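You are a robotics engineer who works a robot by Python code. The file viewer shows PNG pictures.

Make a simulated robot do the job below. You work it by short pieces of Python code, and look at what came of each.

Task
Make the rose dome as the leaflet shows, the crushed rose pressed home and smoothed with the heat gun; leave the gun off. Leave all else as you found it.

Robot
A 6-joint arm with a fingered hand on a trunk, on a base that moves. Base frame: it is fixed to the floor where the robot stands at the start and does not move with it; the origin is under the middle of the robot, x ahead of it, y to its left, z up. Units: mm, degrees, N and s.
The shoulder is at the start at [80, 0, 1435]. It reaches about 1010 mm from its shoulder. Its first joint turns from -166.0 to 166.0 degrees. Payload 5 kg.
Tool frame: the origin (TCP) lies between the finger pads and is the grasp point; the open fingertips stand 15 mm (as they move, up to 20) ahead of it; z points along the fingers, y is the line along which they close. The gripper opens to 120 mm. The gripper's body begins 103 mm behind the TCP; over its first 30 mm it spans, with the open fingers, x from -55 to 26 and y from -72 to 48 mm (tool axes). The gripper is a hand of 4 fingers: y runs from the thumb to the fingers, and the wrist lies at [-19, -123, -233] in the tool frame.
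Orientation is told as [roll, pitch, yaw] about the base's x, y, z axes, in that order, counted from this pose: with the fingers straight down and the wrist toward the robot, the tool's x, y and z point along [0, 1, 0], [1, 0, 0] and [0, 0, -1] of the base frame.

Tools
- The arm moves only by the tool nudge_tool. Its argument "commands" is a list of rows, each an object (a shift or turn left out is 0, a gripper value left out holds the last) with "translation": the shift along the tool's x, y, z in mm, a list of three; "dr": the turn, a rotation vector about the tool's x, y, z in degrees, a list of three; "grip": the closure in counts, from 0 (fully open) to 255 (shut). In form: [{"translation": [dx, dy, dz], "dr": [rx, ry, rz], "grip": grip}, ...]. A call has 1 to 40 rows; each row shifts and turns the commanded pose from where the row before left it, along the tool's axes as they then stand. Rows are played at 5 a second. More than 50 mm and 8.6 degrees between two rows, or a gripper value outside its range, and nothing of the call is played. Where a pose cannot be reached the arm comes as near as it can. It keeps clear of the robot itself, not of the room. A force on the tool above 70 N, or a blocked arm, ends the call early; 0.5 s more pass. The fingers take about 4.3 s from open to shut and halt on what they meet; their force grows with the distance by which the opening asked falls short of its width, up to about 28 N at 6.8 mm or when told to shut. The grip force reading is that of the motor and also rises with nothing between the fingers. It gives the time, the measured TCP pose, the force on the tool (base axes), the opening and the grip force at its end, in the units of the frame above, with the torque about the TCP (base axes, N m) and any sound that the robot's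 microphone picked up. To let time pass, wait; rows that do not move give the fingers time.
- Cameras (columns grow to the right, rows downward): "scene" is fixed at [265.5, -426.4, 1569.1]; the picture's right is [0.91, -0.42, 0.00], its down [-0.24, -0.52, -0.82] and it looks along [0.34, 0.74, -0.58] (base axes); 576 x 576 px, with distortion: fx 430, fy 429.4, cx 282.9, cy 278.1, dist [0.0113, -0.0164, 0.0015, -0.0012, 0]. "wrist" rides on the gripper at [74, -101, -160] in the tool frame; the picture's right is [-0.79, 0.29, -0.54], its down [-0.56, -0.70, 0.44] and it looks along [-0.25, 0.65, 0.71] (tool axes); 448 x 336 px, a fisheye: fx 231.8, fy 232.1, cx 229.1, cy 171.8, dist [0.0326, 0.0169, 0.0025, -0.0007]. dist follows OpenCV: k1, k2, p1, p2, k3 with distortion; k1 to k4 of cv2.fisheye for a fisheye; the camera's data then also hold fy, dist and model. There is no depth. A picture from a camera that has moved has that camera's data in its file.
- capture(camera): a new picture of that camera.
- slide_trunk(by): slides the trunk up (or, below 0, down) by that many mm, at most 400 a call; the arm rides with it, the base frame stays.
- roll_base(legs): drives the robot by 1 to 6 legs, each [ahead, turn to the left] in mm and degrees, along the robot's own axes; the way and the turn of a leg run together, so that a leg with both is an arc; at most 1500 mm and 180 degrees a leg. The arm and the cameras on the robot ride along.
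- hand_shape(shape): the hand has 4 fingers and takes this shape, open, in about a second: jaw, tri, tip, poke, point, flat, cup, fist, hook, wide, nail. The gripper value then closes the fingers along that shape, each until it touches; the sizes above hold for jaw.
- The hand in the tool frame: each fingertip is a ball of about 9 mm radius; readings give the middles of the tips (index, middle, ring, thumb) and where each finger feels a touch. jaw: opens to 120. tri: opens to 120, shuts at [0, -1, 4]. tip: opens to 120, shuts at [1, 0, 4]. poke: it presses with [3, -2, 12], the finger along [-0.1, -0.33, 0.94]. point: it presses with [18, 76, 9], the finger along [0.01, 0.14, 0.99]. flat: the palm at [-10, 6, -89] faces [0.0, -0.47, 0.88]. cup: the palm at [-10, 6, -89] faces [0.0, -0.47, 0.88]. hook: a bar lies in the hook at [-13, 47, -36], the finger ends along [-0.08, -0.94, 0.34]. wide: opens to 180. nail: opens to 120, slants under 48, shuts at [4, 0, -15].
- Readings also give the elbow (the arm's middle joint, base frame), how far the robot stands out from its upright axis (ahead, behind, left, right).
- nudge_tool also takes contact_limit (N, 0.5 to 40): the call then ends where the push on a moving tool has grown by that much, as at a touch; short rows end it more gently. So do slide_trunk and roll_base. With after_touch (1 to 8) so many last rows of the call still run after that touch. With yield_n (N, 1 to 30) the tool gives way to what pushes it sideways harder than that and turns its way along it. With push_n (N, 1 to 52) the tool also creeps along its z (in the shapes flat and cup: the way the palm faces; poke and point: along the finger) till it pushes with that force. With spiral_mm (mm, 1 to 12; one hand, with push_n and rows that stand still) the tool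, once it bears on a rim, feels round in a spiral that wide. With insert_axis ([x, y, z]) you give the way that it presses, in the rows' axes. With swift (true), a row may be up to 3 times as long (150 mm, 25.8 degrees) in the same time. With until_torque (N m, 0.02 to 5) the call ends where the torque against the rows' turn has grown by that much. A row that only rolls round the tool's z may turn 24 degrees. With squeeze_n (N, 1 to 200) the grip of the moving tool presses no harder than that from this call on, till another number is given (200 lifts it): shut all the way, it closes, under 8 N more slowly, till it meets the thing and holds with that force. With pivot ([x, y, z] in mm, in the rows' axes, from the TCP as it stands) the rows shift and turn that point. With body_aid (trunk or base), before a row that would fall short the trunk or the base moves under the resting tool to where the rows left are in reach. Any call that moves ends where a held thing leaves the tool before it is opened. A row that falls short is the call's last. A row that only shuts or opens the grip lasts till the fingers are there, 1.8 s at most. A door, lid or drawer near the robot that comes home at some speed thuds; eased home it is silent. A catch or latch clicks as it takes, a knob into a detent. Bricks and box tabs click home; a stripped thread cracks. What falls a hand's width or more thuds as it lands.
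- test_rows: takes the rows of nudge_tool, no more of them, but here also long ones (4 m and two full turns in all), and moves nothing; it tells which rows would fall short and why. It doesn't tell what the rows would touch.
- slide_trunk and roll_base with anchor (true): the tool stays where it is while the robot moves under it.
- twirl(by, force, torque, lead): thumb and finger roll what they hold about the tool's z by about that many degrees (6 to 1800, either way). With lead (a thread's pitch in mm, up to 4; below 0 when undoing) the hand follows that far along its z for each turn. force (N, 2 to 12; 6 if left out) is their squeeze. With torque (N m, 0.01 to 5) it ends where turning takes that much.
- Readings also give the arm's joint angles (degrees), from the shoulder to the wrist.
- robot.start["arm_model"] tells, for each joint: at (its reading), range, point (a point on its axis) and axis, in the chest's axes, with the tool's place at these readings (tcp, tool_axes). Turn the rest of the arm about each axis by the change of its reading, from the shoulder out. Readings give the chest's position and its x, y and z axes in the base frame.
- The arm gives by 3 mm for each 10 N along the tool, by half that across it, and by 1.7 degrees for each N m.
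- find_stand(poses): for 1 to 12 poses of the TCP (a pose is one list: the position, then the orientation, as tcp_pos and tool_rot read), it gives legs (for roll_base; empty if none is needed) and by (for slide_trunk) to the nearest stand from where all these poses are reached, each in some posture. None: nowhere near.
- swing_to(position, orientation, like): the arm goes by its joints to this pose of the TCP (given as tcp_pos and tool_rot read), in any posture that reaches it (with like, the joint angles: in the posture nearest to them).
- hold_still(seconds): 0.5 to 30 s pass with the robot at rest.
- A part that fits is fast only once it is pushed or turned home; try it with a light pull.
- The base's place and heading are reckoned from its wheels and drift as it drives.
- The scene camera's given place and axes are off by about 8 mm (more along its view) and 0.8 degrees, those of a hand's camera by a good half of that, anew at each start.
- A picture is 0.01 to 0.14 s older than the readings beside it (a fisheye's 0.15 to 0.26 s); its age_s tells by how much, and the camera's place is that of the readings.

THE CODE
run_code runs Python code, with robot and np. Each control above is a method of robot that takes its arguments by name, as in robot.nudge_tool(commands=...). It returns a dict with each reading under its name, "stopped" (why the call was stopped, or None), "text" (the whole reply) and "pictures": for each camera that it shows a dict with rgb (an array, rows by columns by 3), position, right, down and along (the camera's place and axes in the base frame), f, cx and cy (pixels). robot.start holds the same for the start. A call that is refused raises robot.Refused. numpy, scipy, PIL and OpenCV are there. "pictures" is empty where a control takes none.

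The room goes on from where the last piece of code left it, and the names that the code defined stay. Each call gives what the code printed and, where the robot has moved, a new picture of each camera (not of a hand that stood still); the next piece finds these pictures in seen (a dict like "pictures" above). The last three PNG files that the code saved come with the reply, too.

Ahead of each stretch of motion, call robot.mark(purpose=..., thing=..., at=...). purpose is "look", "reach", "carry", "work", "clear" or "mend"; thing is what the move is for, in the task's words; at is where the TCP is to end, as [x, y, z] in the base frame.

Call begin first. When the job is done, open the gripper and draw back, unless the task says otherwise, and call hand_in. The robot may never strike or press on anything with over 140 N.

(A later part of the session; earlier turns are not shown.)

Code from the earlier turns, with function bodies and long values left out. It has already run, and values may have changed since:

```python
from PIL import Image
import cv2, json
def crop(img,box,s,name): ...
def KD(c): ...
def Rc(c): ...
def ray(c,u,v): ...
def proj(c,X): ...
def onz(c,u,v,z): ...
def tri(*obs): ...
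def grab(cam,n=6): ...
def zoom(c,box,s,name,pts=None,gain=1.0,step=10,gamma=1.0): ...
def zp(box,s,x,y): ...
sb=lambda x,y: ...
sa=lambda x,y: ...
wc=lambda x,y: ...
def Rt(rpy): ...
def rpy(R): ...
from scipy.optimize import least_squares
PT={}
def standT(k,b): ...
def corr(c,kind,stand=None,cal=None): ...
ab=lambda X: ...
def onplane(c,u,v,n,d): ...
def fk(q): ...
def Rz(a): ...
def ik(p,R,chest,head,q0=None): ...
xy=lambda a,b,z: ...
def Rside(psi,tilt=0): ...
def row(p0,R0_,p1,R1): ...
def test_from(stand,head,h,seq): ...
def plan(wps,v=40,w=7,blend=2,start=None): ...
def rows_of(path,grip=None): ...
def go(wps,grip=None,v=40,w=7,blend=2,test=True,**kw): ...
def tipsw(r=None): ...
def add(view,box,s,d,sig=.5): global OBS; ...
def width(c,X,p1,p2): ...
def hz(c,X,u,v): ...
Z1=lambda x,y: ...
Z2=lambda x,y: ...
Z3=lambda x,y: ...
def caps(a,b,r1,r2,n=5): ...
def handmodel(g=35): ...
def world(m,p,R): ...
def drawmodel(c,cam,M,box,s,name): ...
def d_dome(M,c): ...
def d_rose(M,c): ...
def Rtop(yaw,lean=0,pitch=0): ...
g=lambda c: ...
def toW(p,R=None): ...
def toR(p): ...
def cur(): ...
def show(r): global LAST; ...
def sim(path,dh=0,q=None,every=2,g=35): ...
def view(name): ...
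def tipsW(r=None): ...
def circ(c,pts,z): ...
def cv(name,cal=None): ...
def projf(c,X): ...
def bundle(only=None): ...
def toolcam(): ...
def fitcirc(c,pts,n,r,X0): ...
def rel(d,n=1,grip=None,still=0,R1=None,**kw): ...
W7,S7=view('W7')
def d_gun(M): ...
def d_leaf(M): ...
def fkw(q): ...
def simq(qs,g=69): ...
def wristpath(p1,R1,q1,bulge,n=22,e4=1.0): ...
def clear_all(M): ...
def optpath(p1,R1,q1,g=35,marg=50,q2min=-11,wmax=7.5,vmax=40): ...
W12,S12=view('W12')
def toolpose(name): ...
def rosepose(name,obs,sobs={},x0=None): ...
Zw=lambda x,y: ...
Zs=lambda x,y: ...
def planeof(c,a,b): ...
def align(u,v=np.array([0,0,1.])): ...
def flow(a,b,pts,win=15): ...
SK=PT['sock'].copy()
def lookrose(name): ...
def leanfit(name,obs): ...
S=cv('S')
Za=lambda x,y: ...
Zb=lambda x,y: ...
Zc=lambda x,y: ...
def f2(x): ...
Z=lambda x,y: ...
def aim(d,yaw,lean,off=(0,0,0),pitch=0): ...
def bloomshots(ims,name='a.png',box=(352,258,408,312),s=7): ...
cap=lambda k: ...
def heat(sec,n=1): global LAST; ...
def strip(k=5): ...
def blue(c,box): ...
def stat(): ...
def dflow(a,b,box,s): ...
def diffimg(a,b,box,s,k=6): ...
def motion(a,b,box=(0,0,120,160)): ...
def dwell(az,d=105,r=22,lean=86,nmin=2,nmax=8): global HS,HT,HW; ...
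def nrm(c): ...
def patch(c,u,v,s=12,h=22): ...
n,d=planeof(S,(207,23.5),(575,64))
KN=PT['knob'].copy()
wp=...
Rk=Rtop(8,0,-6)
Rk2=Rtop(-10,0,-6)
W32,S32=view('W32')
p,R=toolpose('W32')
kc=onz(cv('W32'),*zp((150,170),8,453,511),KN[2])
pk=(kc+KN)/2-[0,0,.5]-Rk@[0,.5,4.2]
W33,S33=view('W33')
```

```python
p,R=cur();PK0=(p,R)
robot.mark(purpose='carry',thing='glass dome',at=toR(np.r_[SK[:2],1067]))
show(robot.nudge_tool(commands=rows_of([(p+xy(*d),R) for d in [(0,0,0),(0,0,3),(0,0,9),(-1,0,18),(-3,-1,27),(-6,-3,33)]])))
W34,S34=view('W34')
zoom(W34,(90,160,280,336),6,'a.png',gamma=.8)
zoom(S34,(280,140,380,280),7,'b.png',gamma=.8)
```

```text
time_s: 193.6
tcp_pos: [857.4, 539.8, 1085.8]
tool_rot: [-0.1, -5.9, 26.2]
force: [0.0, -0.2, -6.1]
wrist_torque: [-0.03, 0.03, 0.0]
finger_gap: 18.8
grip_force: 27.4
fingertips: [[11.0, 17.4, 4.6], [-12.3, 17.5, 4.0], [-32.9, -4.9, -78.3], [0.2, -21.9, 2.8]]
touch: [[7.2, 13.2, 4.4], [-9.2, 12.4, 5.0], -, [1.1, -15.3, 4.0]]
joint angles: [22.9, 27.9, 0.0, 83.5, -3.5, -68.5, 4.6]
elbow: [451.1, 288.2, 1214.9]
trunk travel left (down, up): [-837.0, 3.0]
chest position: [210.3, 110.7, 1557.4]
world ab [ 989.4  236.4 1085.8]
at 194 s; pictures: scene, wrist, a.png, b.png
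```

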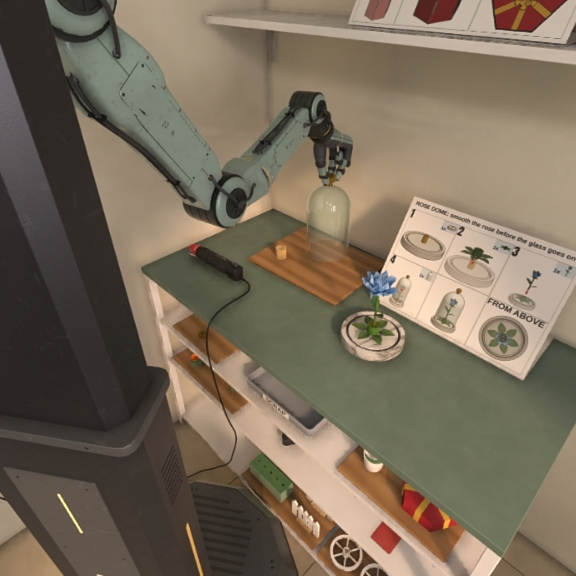

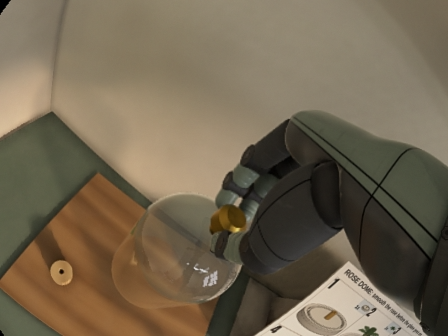

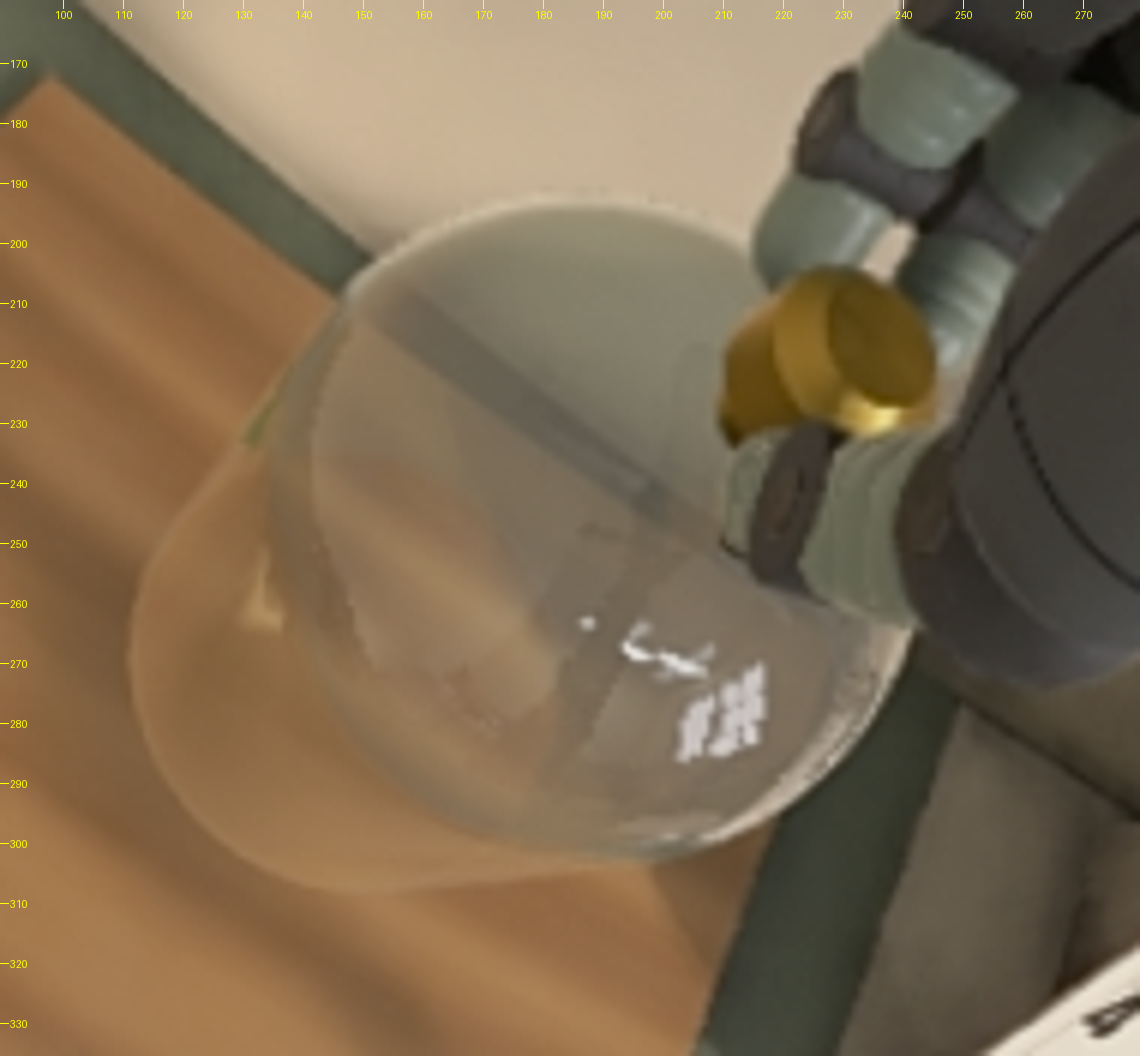

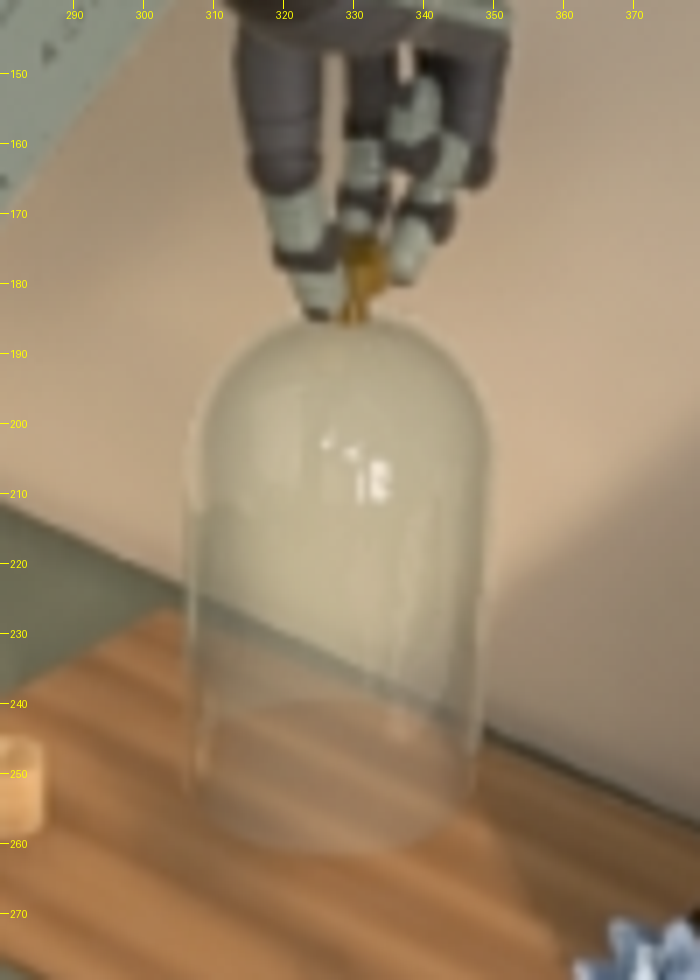

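```python
p,R=cur();Rk2=Rtop(-5,0,-6)
wp=[(xy(885,175,1125),Rtop(4,0,-6)),(xy(828,85,1258),Rtop(0,0,-6)),(xy(815,25,1274),Rtop(-2,0,-6)),(np.r_[SK[:2],1274]+xy(-2,0,0),Rk2)]
pa=plan(wp,v=22)
print(min(np.hypot(max(np.linalg.norm((a-SK)[:2])-115,0),max(a[2]-246-1002,0)) for a,_ in pa),len(pa))
if go(wp,v=22):
    W35,S35=view('W35')
    zoom(W35,(80,160,280,336),6,'a.png',gamma=.8)
    zoom(S35,(330,130,450,365),5,'b.png',gamma=.9)
```

```text
21.351125505078297 25
time_s: 199.0
tcp_pos: [785.3, 187.1, 1270.3]
tool_rot: [-0.2, -5.9, 13.7]
force: [-1.3, -0.8, -6.4]
wrist_torque: [0.02, 0.01, 0.0]
finger_gap: 18.4
grip_force: 27.8
fingertips: [[11.0, 17.4, 4.6], [-12.3, 17.5, 4.0], [-32.9, -4.9, -78.3], [-1.3, -21.2, 3.4]]
touch: [[7.4, 13.7, 4.4], [-9.5, 12.3, 4.2], -, [-0.5, -14.7, 4.3]]
joint angles: [59.6, 24.6, 0.0, 128.8, 14.1, -111.6, -9.4]
elbow: [461.9, 154.2, 1203.4]
trunk travel left (down, up): [-837.0, 3.0]
chest position: [210.4, 110.5, 1557.4]
world ab [ 810.4  -76.  1270.3]
at 199 s; pictures: scene, wrist, a.png, b.png
```

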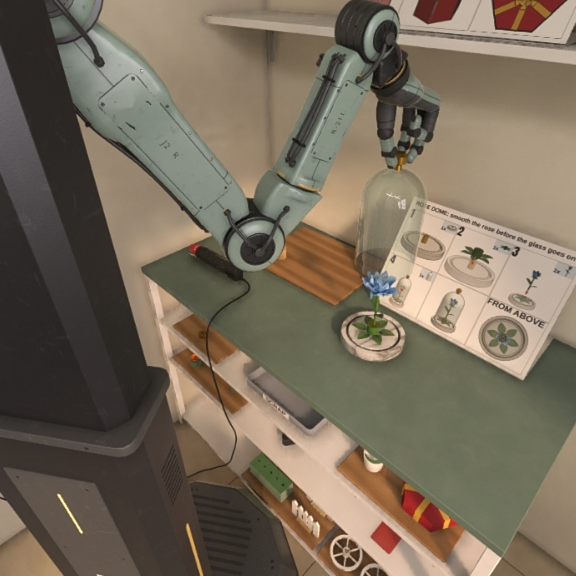

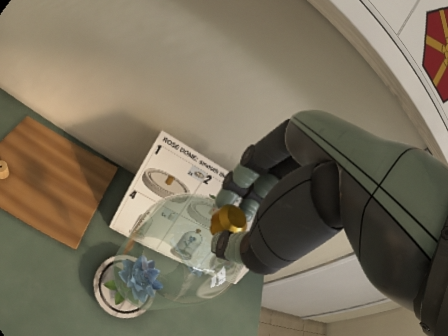

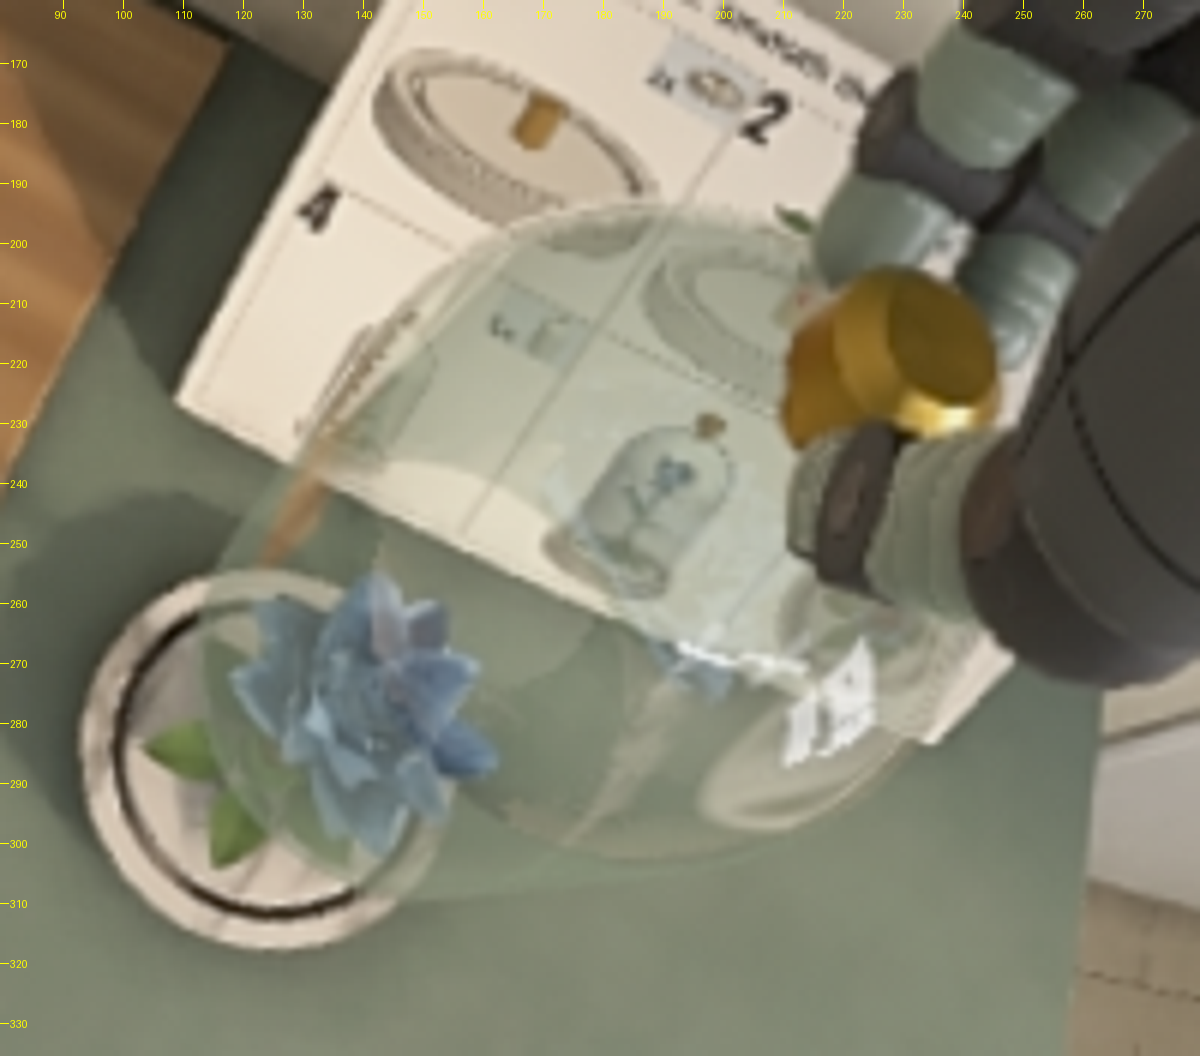

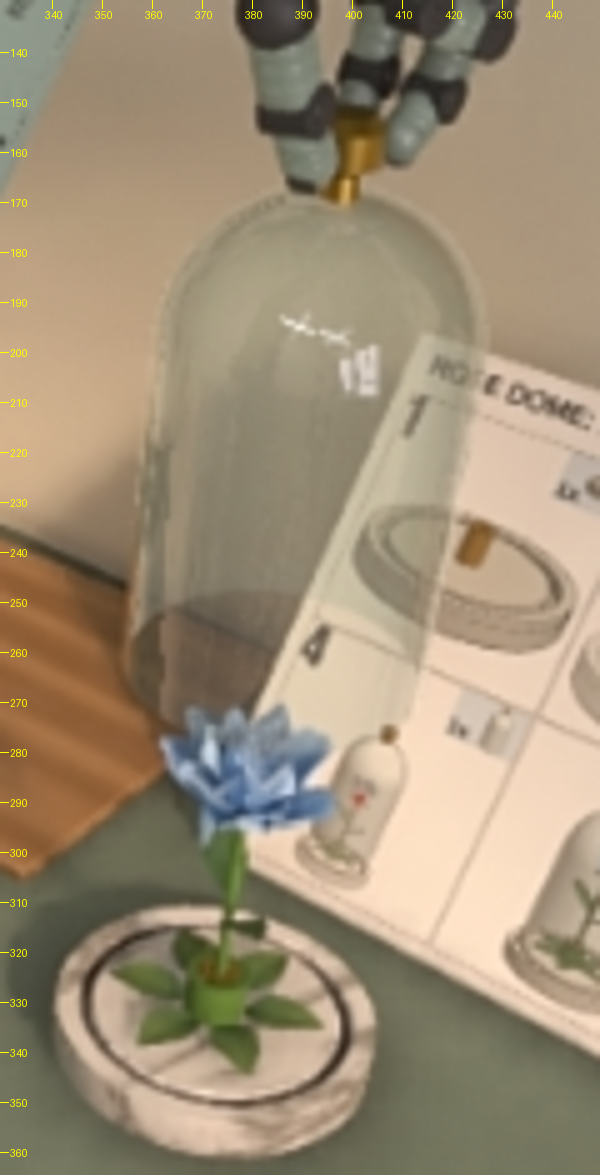

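```python
Z33=lambda x,y:zp((90,160),6,x,y);Z=lambda x,y:zp((80,160),6,x,y)
print('on tray',circ(cv('W33'),[Z33(*a) for a in [(165,535),(133,600),(123,665),(140,755),(190,830),(260,882),(350,905)]],806),ab(KN))
zr=806+cur()[0][2]-PK0[0][2]-.5
print('now',circ(cv('W35'),[Z(*a) for a in [(222,550),(198,620),(200,705),(228,785),(275,845),(335,885),(420,903)]],zr),ab(SK))
print('groove',circ(cv('W35'),[Z(*a) for a in [(190,620),(135,680),(118,755),(140,840),(200,895),(280,914),(350,895)]],824.5))
print('petal tips',[np.linalg.norm((onz(cv('W35'),*Z(*a),975)-SK)[:2]).round() for a in [(232,678),(262,597),(375,570),(447,605),(480,665),(497,765),(445,818),(388,856),(320,830)]])
ring=lambda z,r=63:[np.r_[SK[:2],z]+[r*np.cos(a),r*np.sin(a),0] for a in np.radians(np.arange(0,360,15))]
zoom(W35,(85,225,195,325),9,'a.png',proj(cv('W35'),ring(zr)+ring(824.5,61.6)),gamma=1.1)
zoom(S35,(335,225,430,365),7,'b.png',proj(cv('S'),ring(zr)+ring(824.5,61.6)),gamma=1)
```

```text
on tray (array([997.9, 238.4, 806. ]), np.float64(131.2), array([ 0.1, -0.1, -0. ,  0.2, -0.2, -0. ,  0. ])) [ 998.2  239.2 1048.1]
now (array([ 812. ,  -81.3, 1024.4]), np.float64(133.3), array([ 0.3, -0.1, -0.6, -0. ,  0.4,  0.5, -0.5])) [808.7 -76.6 850.7]
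groove (array([807.1, -78.4, 824.5]), np.float64(127.8), array([ 0.7, -0.6, -0.8,  0.8,  0.3, -0.2, -0.2]))
petal tips [np.float64(42.0), np.float64(45.0), np.float64(43.0), np.float64(43.0), np.float64(42.0), np.float64(48.0), np.float64(45.0), np.float64(50.0), np.float64(44.0)]
at 199 s; pictures: a.png, b.png
```

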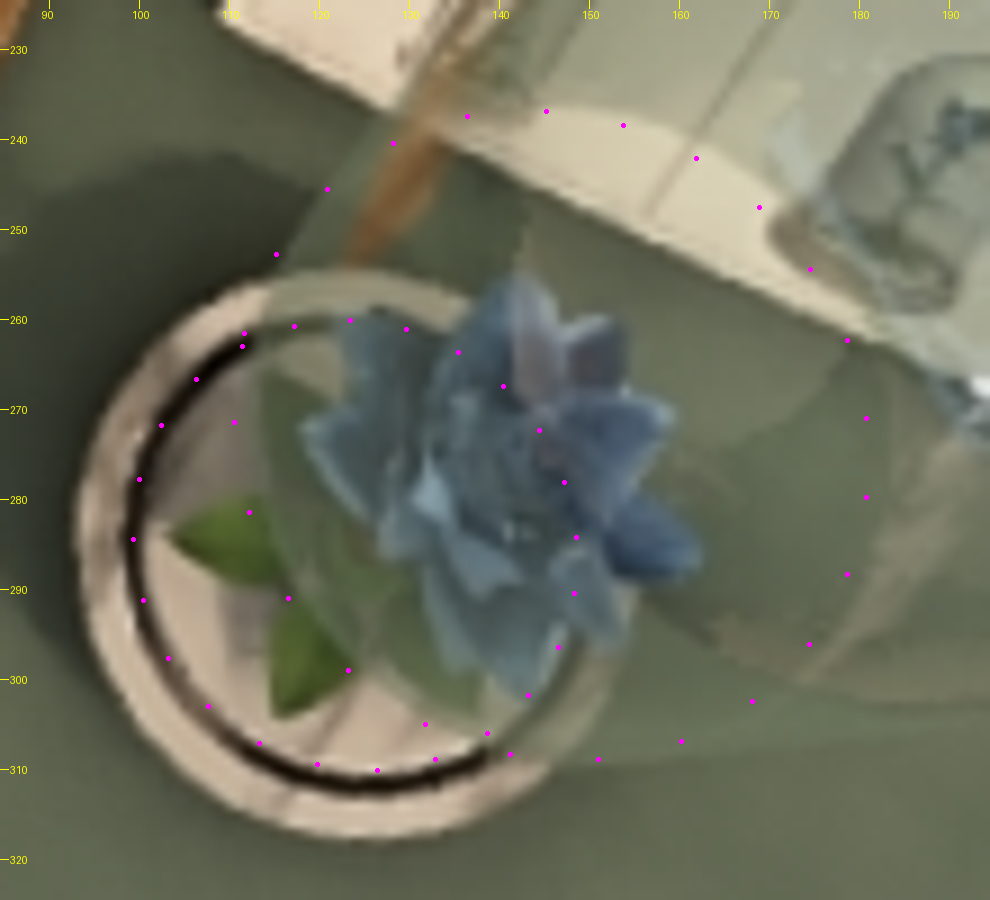

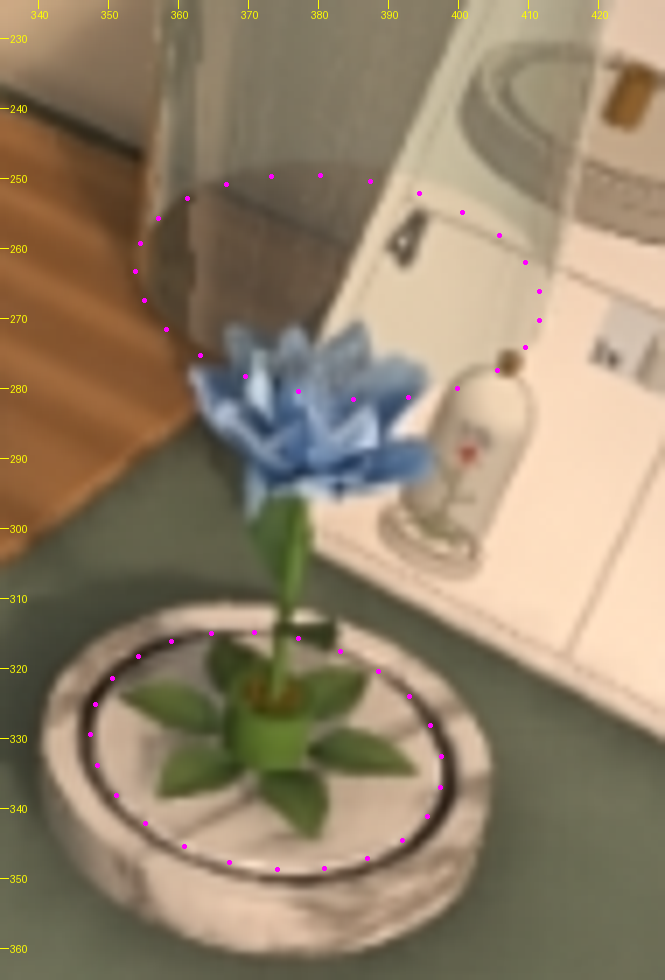

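```python
p,R=cur()
go([(p+xy(-4,2,-20),R),(p+xy(-4,2,-186),R)],v=16,blend=1)
W36,S36=view('W36');zr=806+cur()[0][2]-PK0[0][2]-.5;print(zr)
zoom(W36,(90,215,205,325),9,'a.png',gamma=1)
zoom(S36,(330,265,420,370),10,'b.png',proj(cv('S'),ring(zr,65.5)),gamma=1)
```

```text
time_s: 202.2
tcp_pos: [780.7, 187.2, 1087.8]
tool_rot: [-0.1, -5.9, 13.7]
force: [0.0, -0.1, -5.1]
wrist_torque: [0.01, 0.01, -0.02]
finger_gap: 19.1
grip_force: 28.1
fingertips: [[11.0, 17.4, 4.6], [-10.6, 17.7, 4.4], [-32.9, -4.9, -78.3], [-2.2, -20.4, 3.8]]
touch: [[7.5, 13.1, 4.2], [-9.4, 12.8, 4.5], -, [-1.6, -14.9, 3.8]]
joint angles: [59.7, 5.9, 0.0, 116.7, 13.3, -81.6, -16.7]
elbow: [339.0, 164.9, 1156.5]
trunk travel left (down, up): [-837.0, 3.0]
chest position: [210.5, 110.4, 1557.4]
world ab [ 806.1  -74.4 1087.8]
841.8999999999999
at 202 s; pictures: scene, wrist, a.png, b.png
```

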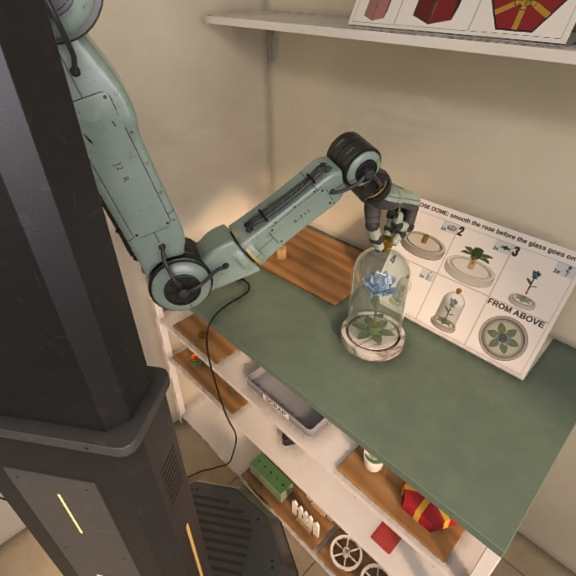

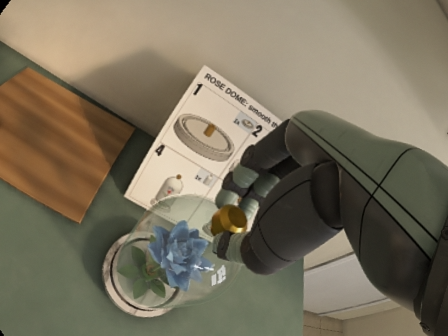

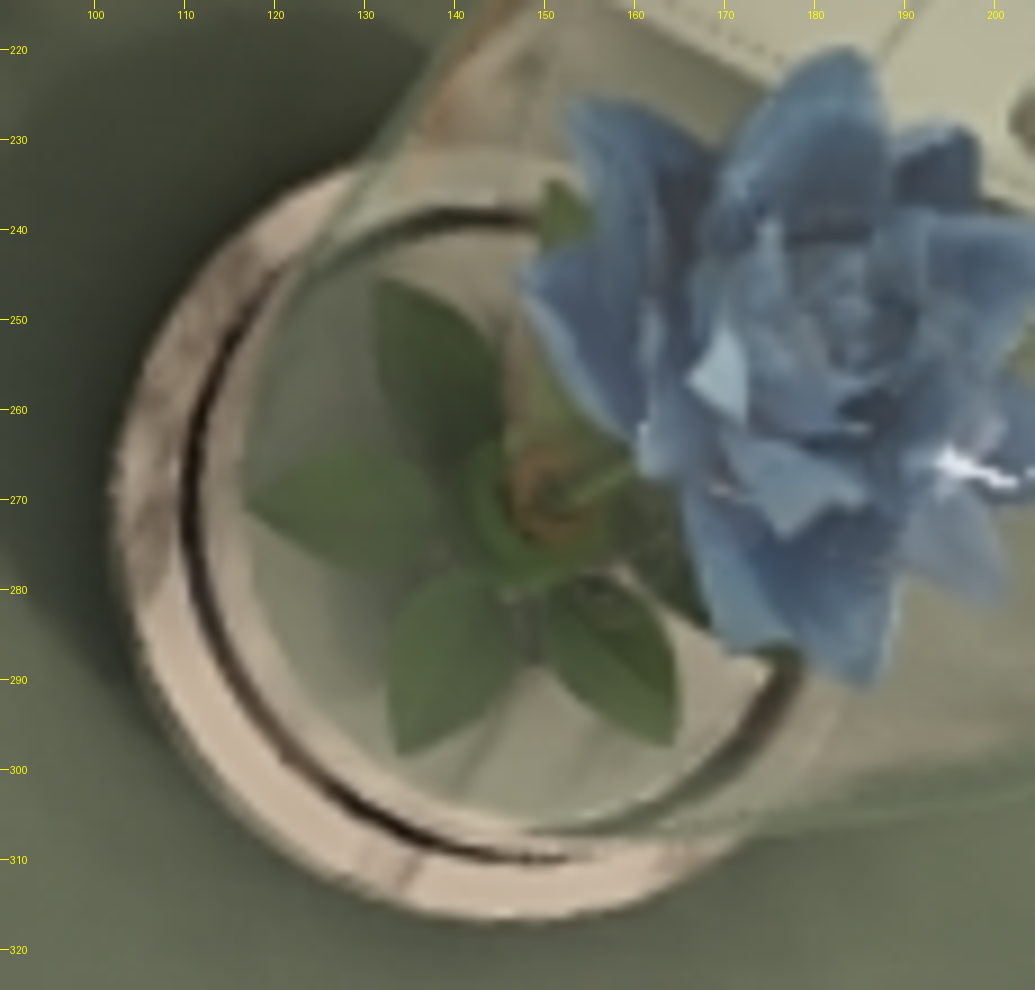

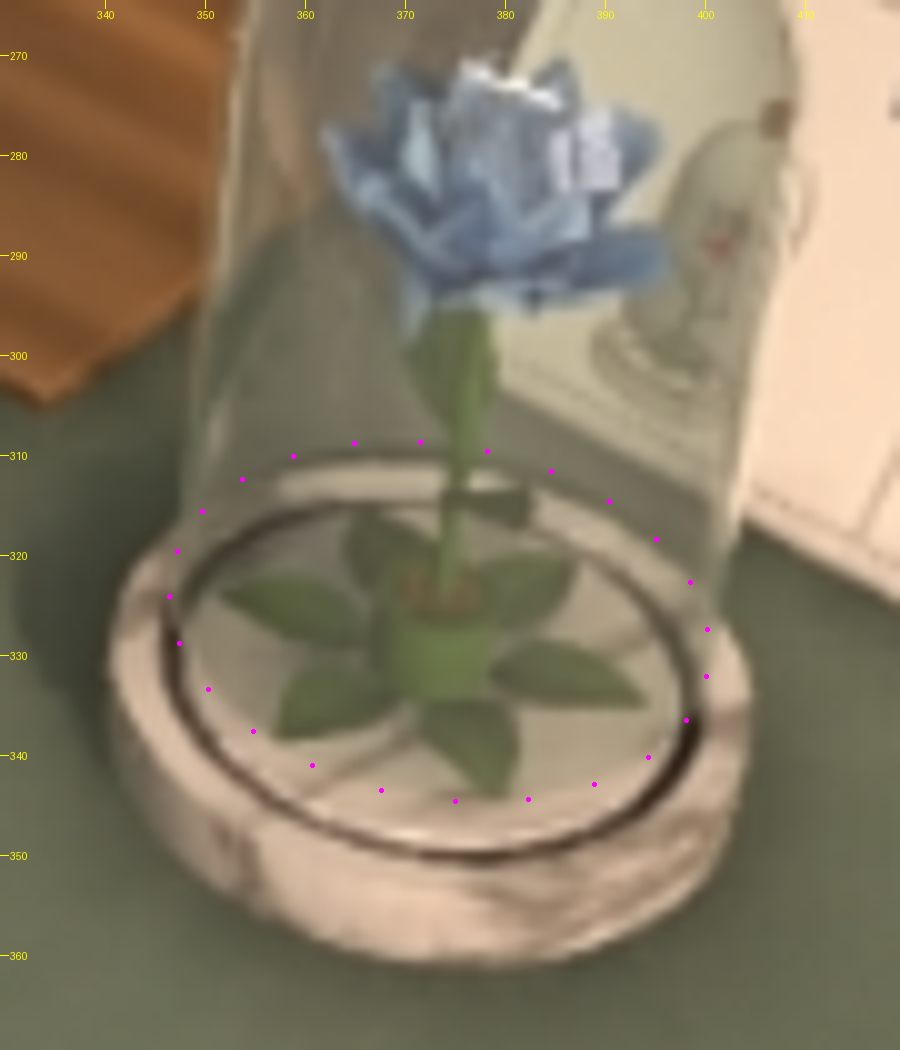

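```python
Z=lambda x,y:zp((90,215),9,x,y);W=cv('W36')
def circr(c,pts,z,r):
    X=np.array([onz(c,*p,z) for p in pts]);s=least_squares(lambda x:np.linalg.norm(X[:,:2]-x,axis=1)-r,SK[:2]);return ab(np.r_[s.x,z]),np.round(s.fun,1)
rp=[Z(*a) for a in [(262,365),(242,460),(250,570),(285,665),(350,750),(440,810),(540,836),(640,842)]]
print('rim',circ(W,rp,zr),circr(W,rp,zr,65.5))
print('base',circ(W,[Z(*a) for a in [(330,178),(215,262),(140,380),(112,520),(140,660),(218,787),(340,880),(500,920),(660,888)]],824.5))
print('groove',circ(W,[Z(*a) for a in [(255,305),(195,440),(200,600),(270,735),(400,835),(530,860),(450,216),(740,755)]],822))
print('sock',ab(onz(W,*Z(553,497),850.7)))
Zs=lambda x,y:zp((330,265),10,x,y);S=cv('S')
print('S groove',circ(S,[Zs(*a) for a in [(168,630),(215,735),(330,822),(470,857),(620,820),(692,725),(380,497),(620,605)]],823))
print('S rim',circr(S,[Zs(*a) for a in [(178,600),(225,695),(330,765),(470,800),(620,778),(718,640)]],zr,65.5))
a=W36['rgb'][225:320,100:195].astype(float);k=a[...,1]/(a[...,0]+1);k=np.clip((k-.85)/.35,0,1)*255
c=dict(rgb=np.zeros_like(W36['rgb']));c['rgb'][225:320,100:195]=k[...,None];zoom(c,(90,215,205,325),9,'a.png',rp)
```

```text
rim (array([813.6, -84.7, 841.9]), np.float64(130.5), array([ 0.2, -0.3, -0.2,  0.3,  0.5,  0. , -0.9,  0.5])) (array([813.8, -84.9, 841.9]), array([ 0.1, -0.3, -0.2,  0.3,  0.5,  0. , -0.9,  0.4]))
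base (array([808.3, -77. , 824.5]), np.float64(154.3), array([ 0.6, -0.6, -0.5,  0.2,  0.2,  0.2,  0.1, -0.1, -0.1]))
groove (array([809.5, -78.7, 822. ]), np.float64(130.7), array([ 1.3, -0.4, -0.7, -0.5,  0.4,  0.7, -0.4, -0.5]))
sock [810.  -77.9 850.7]
S groove (array([808.1, -76.4, 823. ]), np.float64(125.8), array([ 1.5, -2.9, -1.4,  1.5,  1.5,  2. ,  2.8, -5. ]))
S rim (array([810.9, -77.8, 841.9]), array([ 0.4, -0. , -0.6,  0.1,  0.5, -0.2]))
at 202 s; pictures: a.png
```

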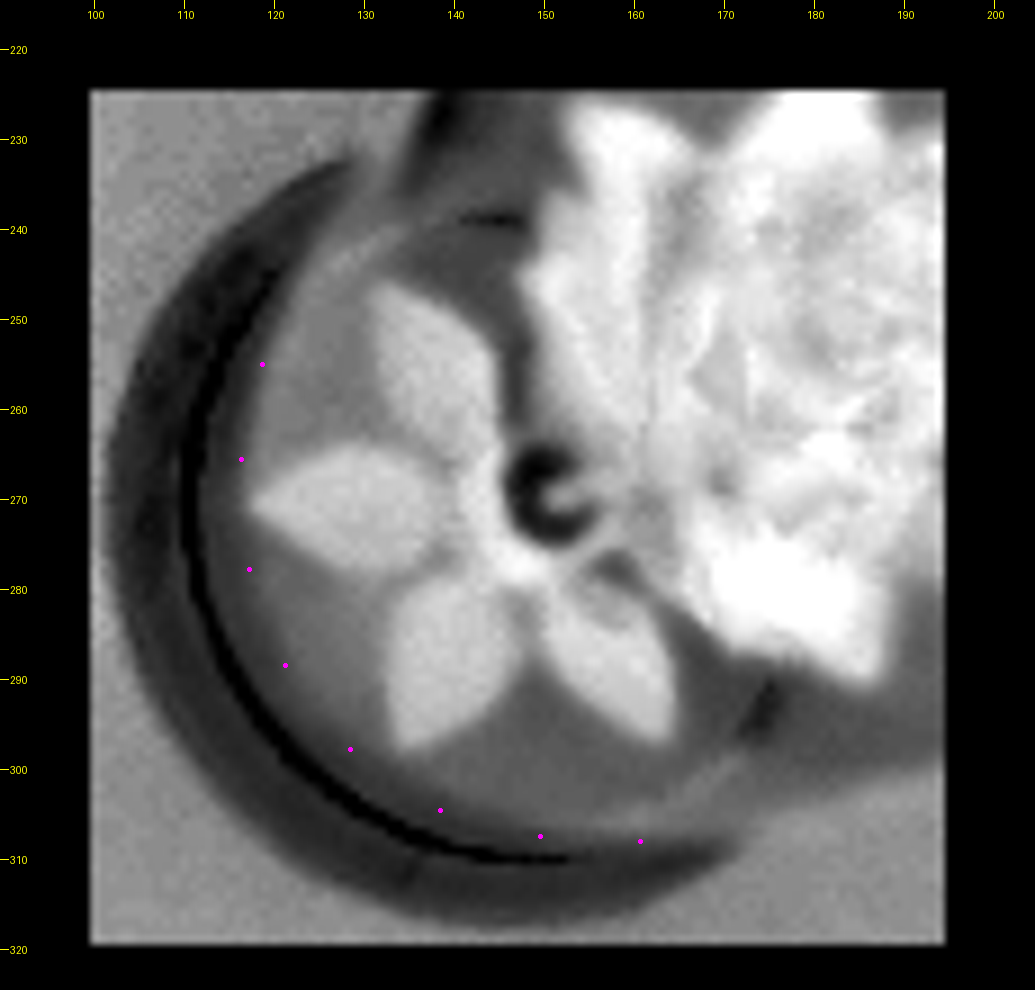

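```python
fr=[cap('wrist') for i in range(6)]
def tint(c,box=(100,225,195,320),s=4):
    a=cv2.GaussianBlur(c['rgb'][box[1]:box[3],box[0]:box[2]].astype(np.float32),(0,0),.5);return cv2.resize(np.clip(a*1.5,0,255).astype(np.uint8),None,fx=s,fy=s,interpolation=cv2.INTER_CUBIC)
Image.fromarray(np.vstack([np.hstack([tint(c) for c in fr[:3]]),np.hstack([tint(c) for c in fr[3:]])])).save('c.png')
W37,S37=view('W37')
zoom(W37,(90,215,205,325),9,'a.png',proj(cv('W37'),ring(zr,65.5))[::2],gamma=1)
zoom(S37,(330,265,420,370),10,'b.png',gamma=1)
```

```text
at 202 s; pictures: c.png, a.png, b.png
```

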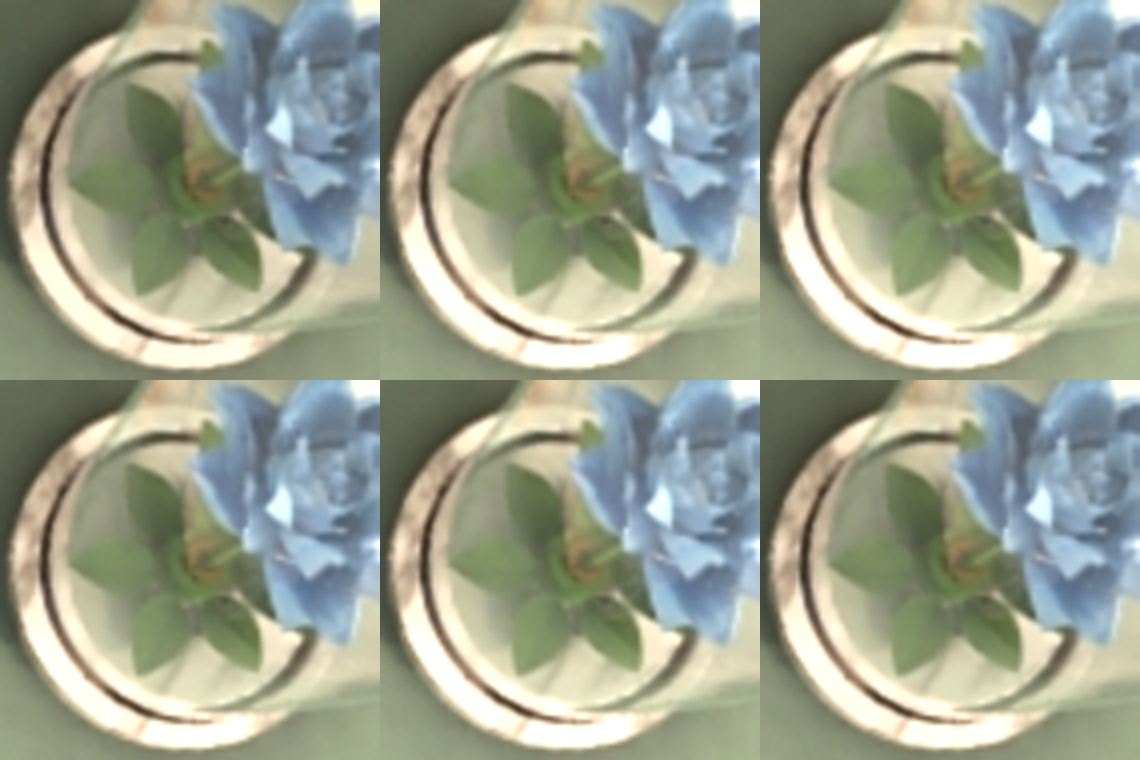

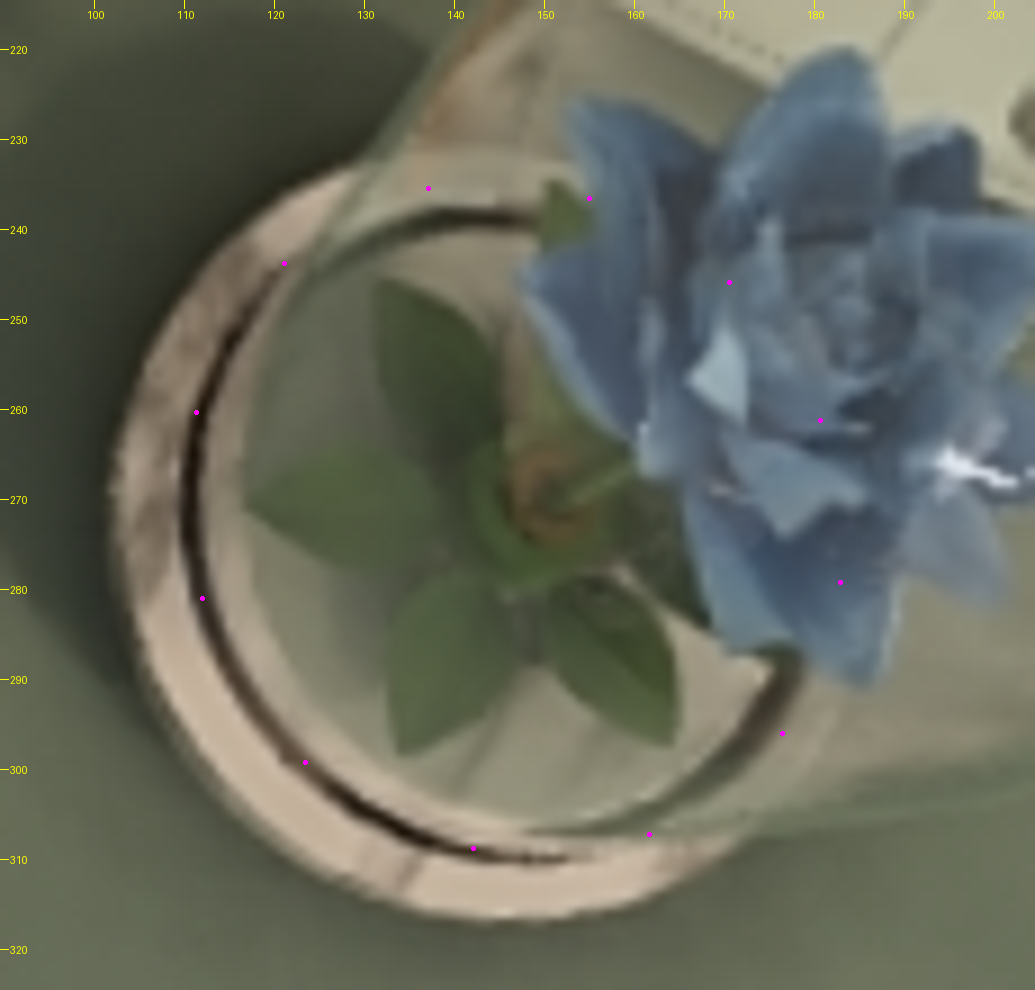

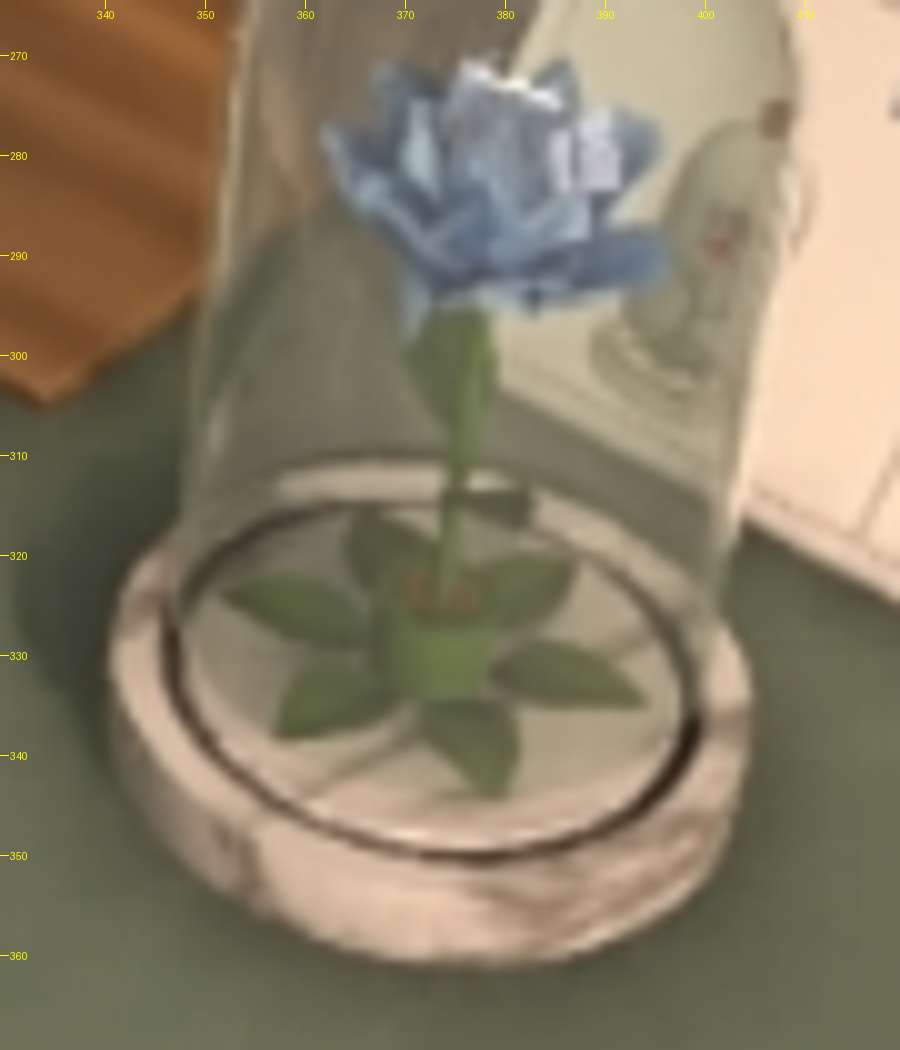

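```python
W=cv('W37')
sil=[(W,Z(*a)) for a in [(430,72),(380,145),(330,215),(1000,800),(850,825),(720,840)]]+[(S,Zs(*a)) for a in [(224,100),(202,290),(182,490),(762,350),(745,470),(725,590)]]
p,R=toolpose('W37');p33,R33=toolpose('W33');kt=p+R@(R33.T@(KN-p33));print('knob',ab(kt))
def f2(x):
    a=xy(x[0],x[1],zr);u=(kt-a)/np.linalg.norm(kt-a);r=[]
    for c,p_ in sil:
        o,d=ray(c,*p_);n=np.cross(d,u);r.append(abs((a-o)@n)/np.linalg.norm(n)-x[2])
    return r
s=least_squares(f2,[809,-77,65]);print(s.x,s.fun)
zoom(W37,(100,225,170,320),11,'a.png',proj(W,np.array(ring(zr,s.x[2]))-SK*[1,1,0]+xy(*s.x[:2],0)),gamma=1.2,gain=1.2)
```

```text
knob [ 808.2  -76.1 1083.7]
[806.7 -77.9  64.3] [-0.1 -0.3 -0.2 -0.2  0.  -0.4 -0.1  0.6  0.6 -1.2  0.3  1.1]
at 202 s; pictures: a.png
```

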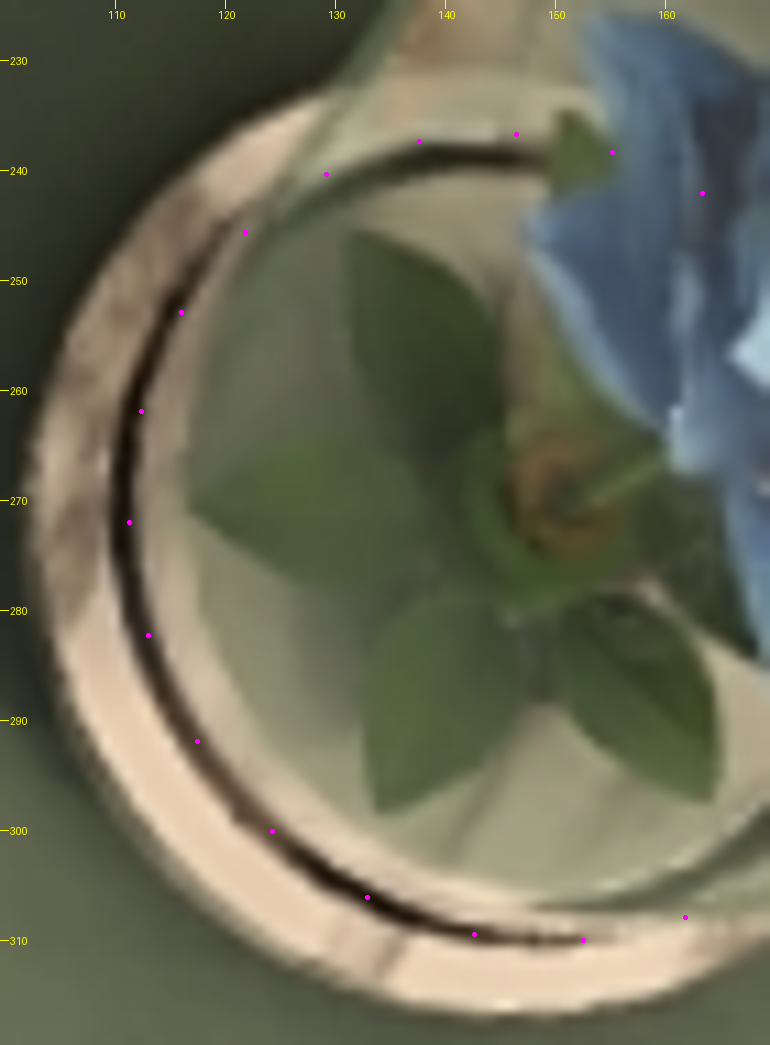

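```python
fr=[fr[0]]
for t in (.7,.5):
    LAST=robot.hold_still(seconds=t);fr.append(cap('wrist'));print(LAST['time_s'],LAST['wrist_torque'],LAST['tcp_pos'])
Image.fromarray(np.hstack([tint(c) for c in fr])).save('c.png')
W38,S38=view('W38');zr=806+cur()[0][2]-PK0[0][2]-.5
zoom(W38,(90,215,205,325),9,'a.png',proj(cv('W38'),ring(zr,65))[::2],gamma=1)
zoom(S38,(330,265,420,370),10,'b.png',proj(S,ring(zr,65))[::2],gamma=1)
```

```text
202.9 [0.02, 0.0, -0.03] [780.7, 187.2, 1087.9]
203.4 [0.0, 0.01, 0.0] [780.7, 187.2, 1088.0]
at 203 s; pictures: scene, wrist, c.png, a.png, b.png
```

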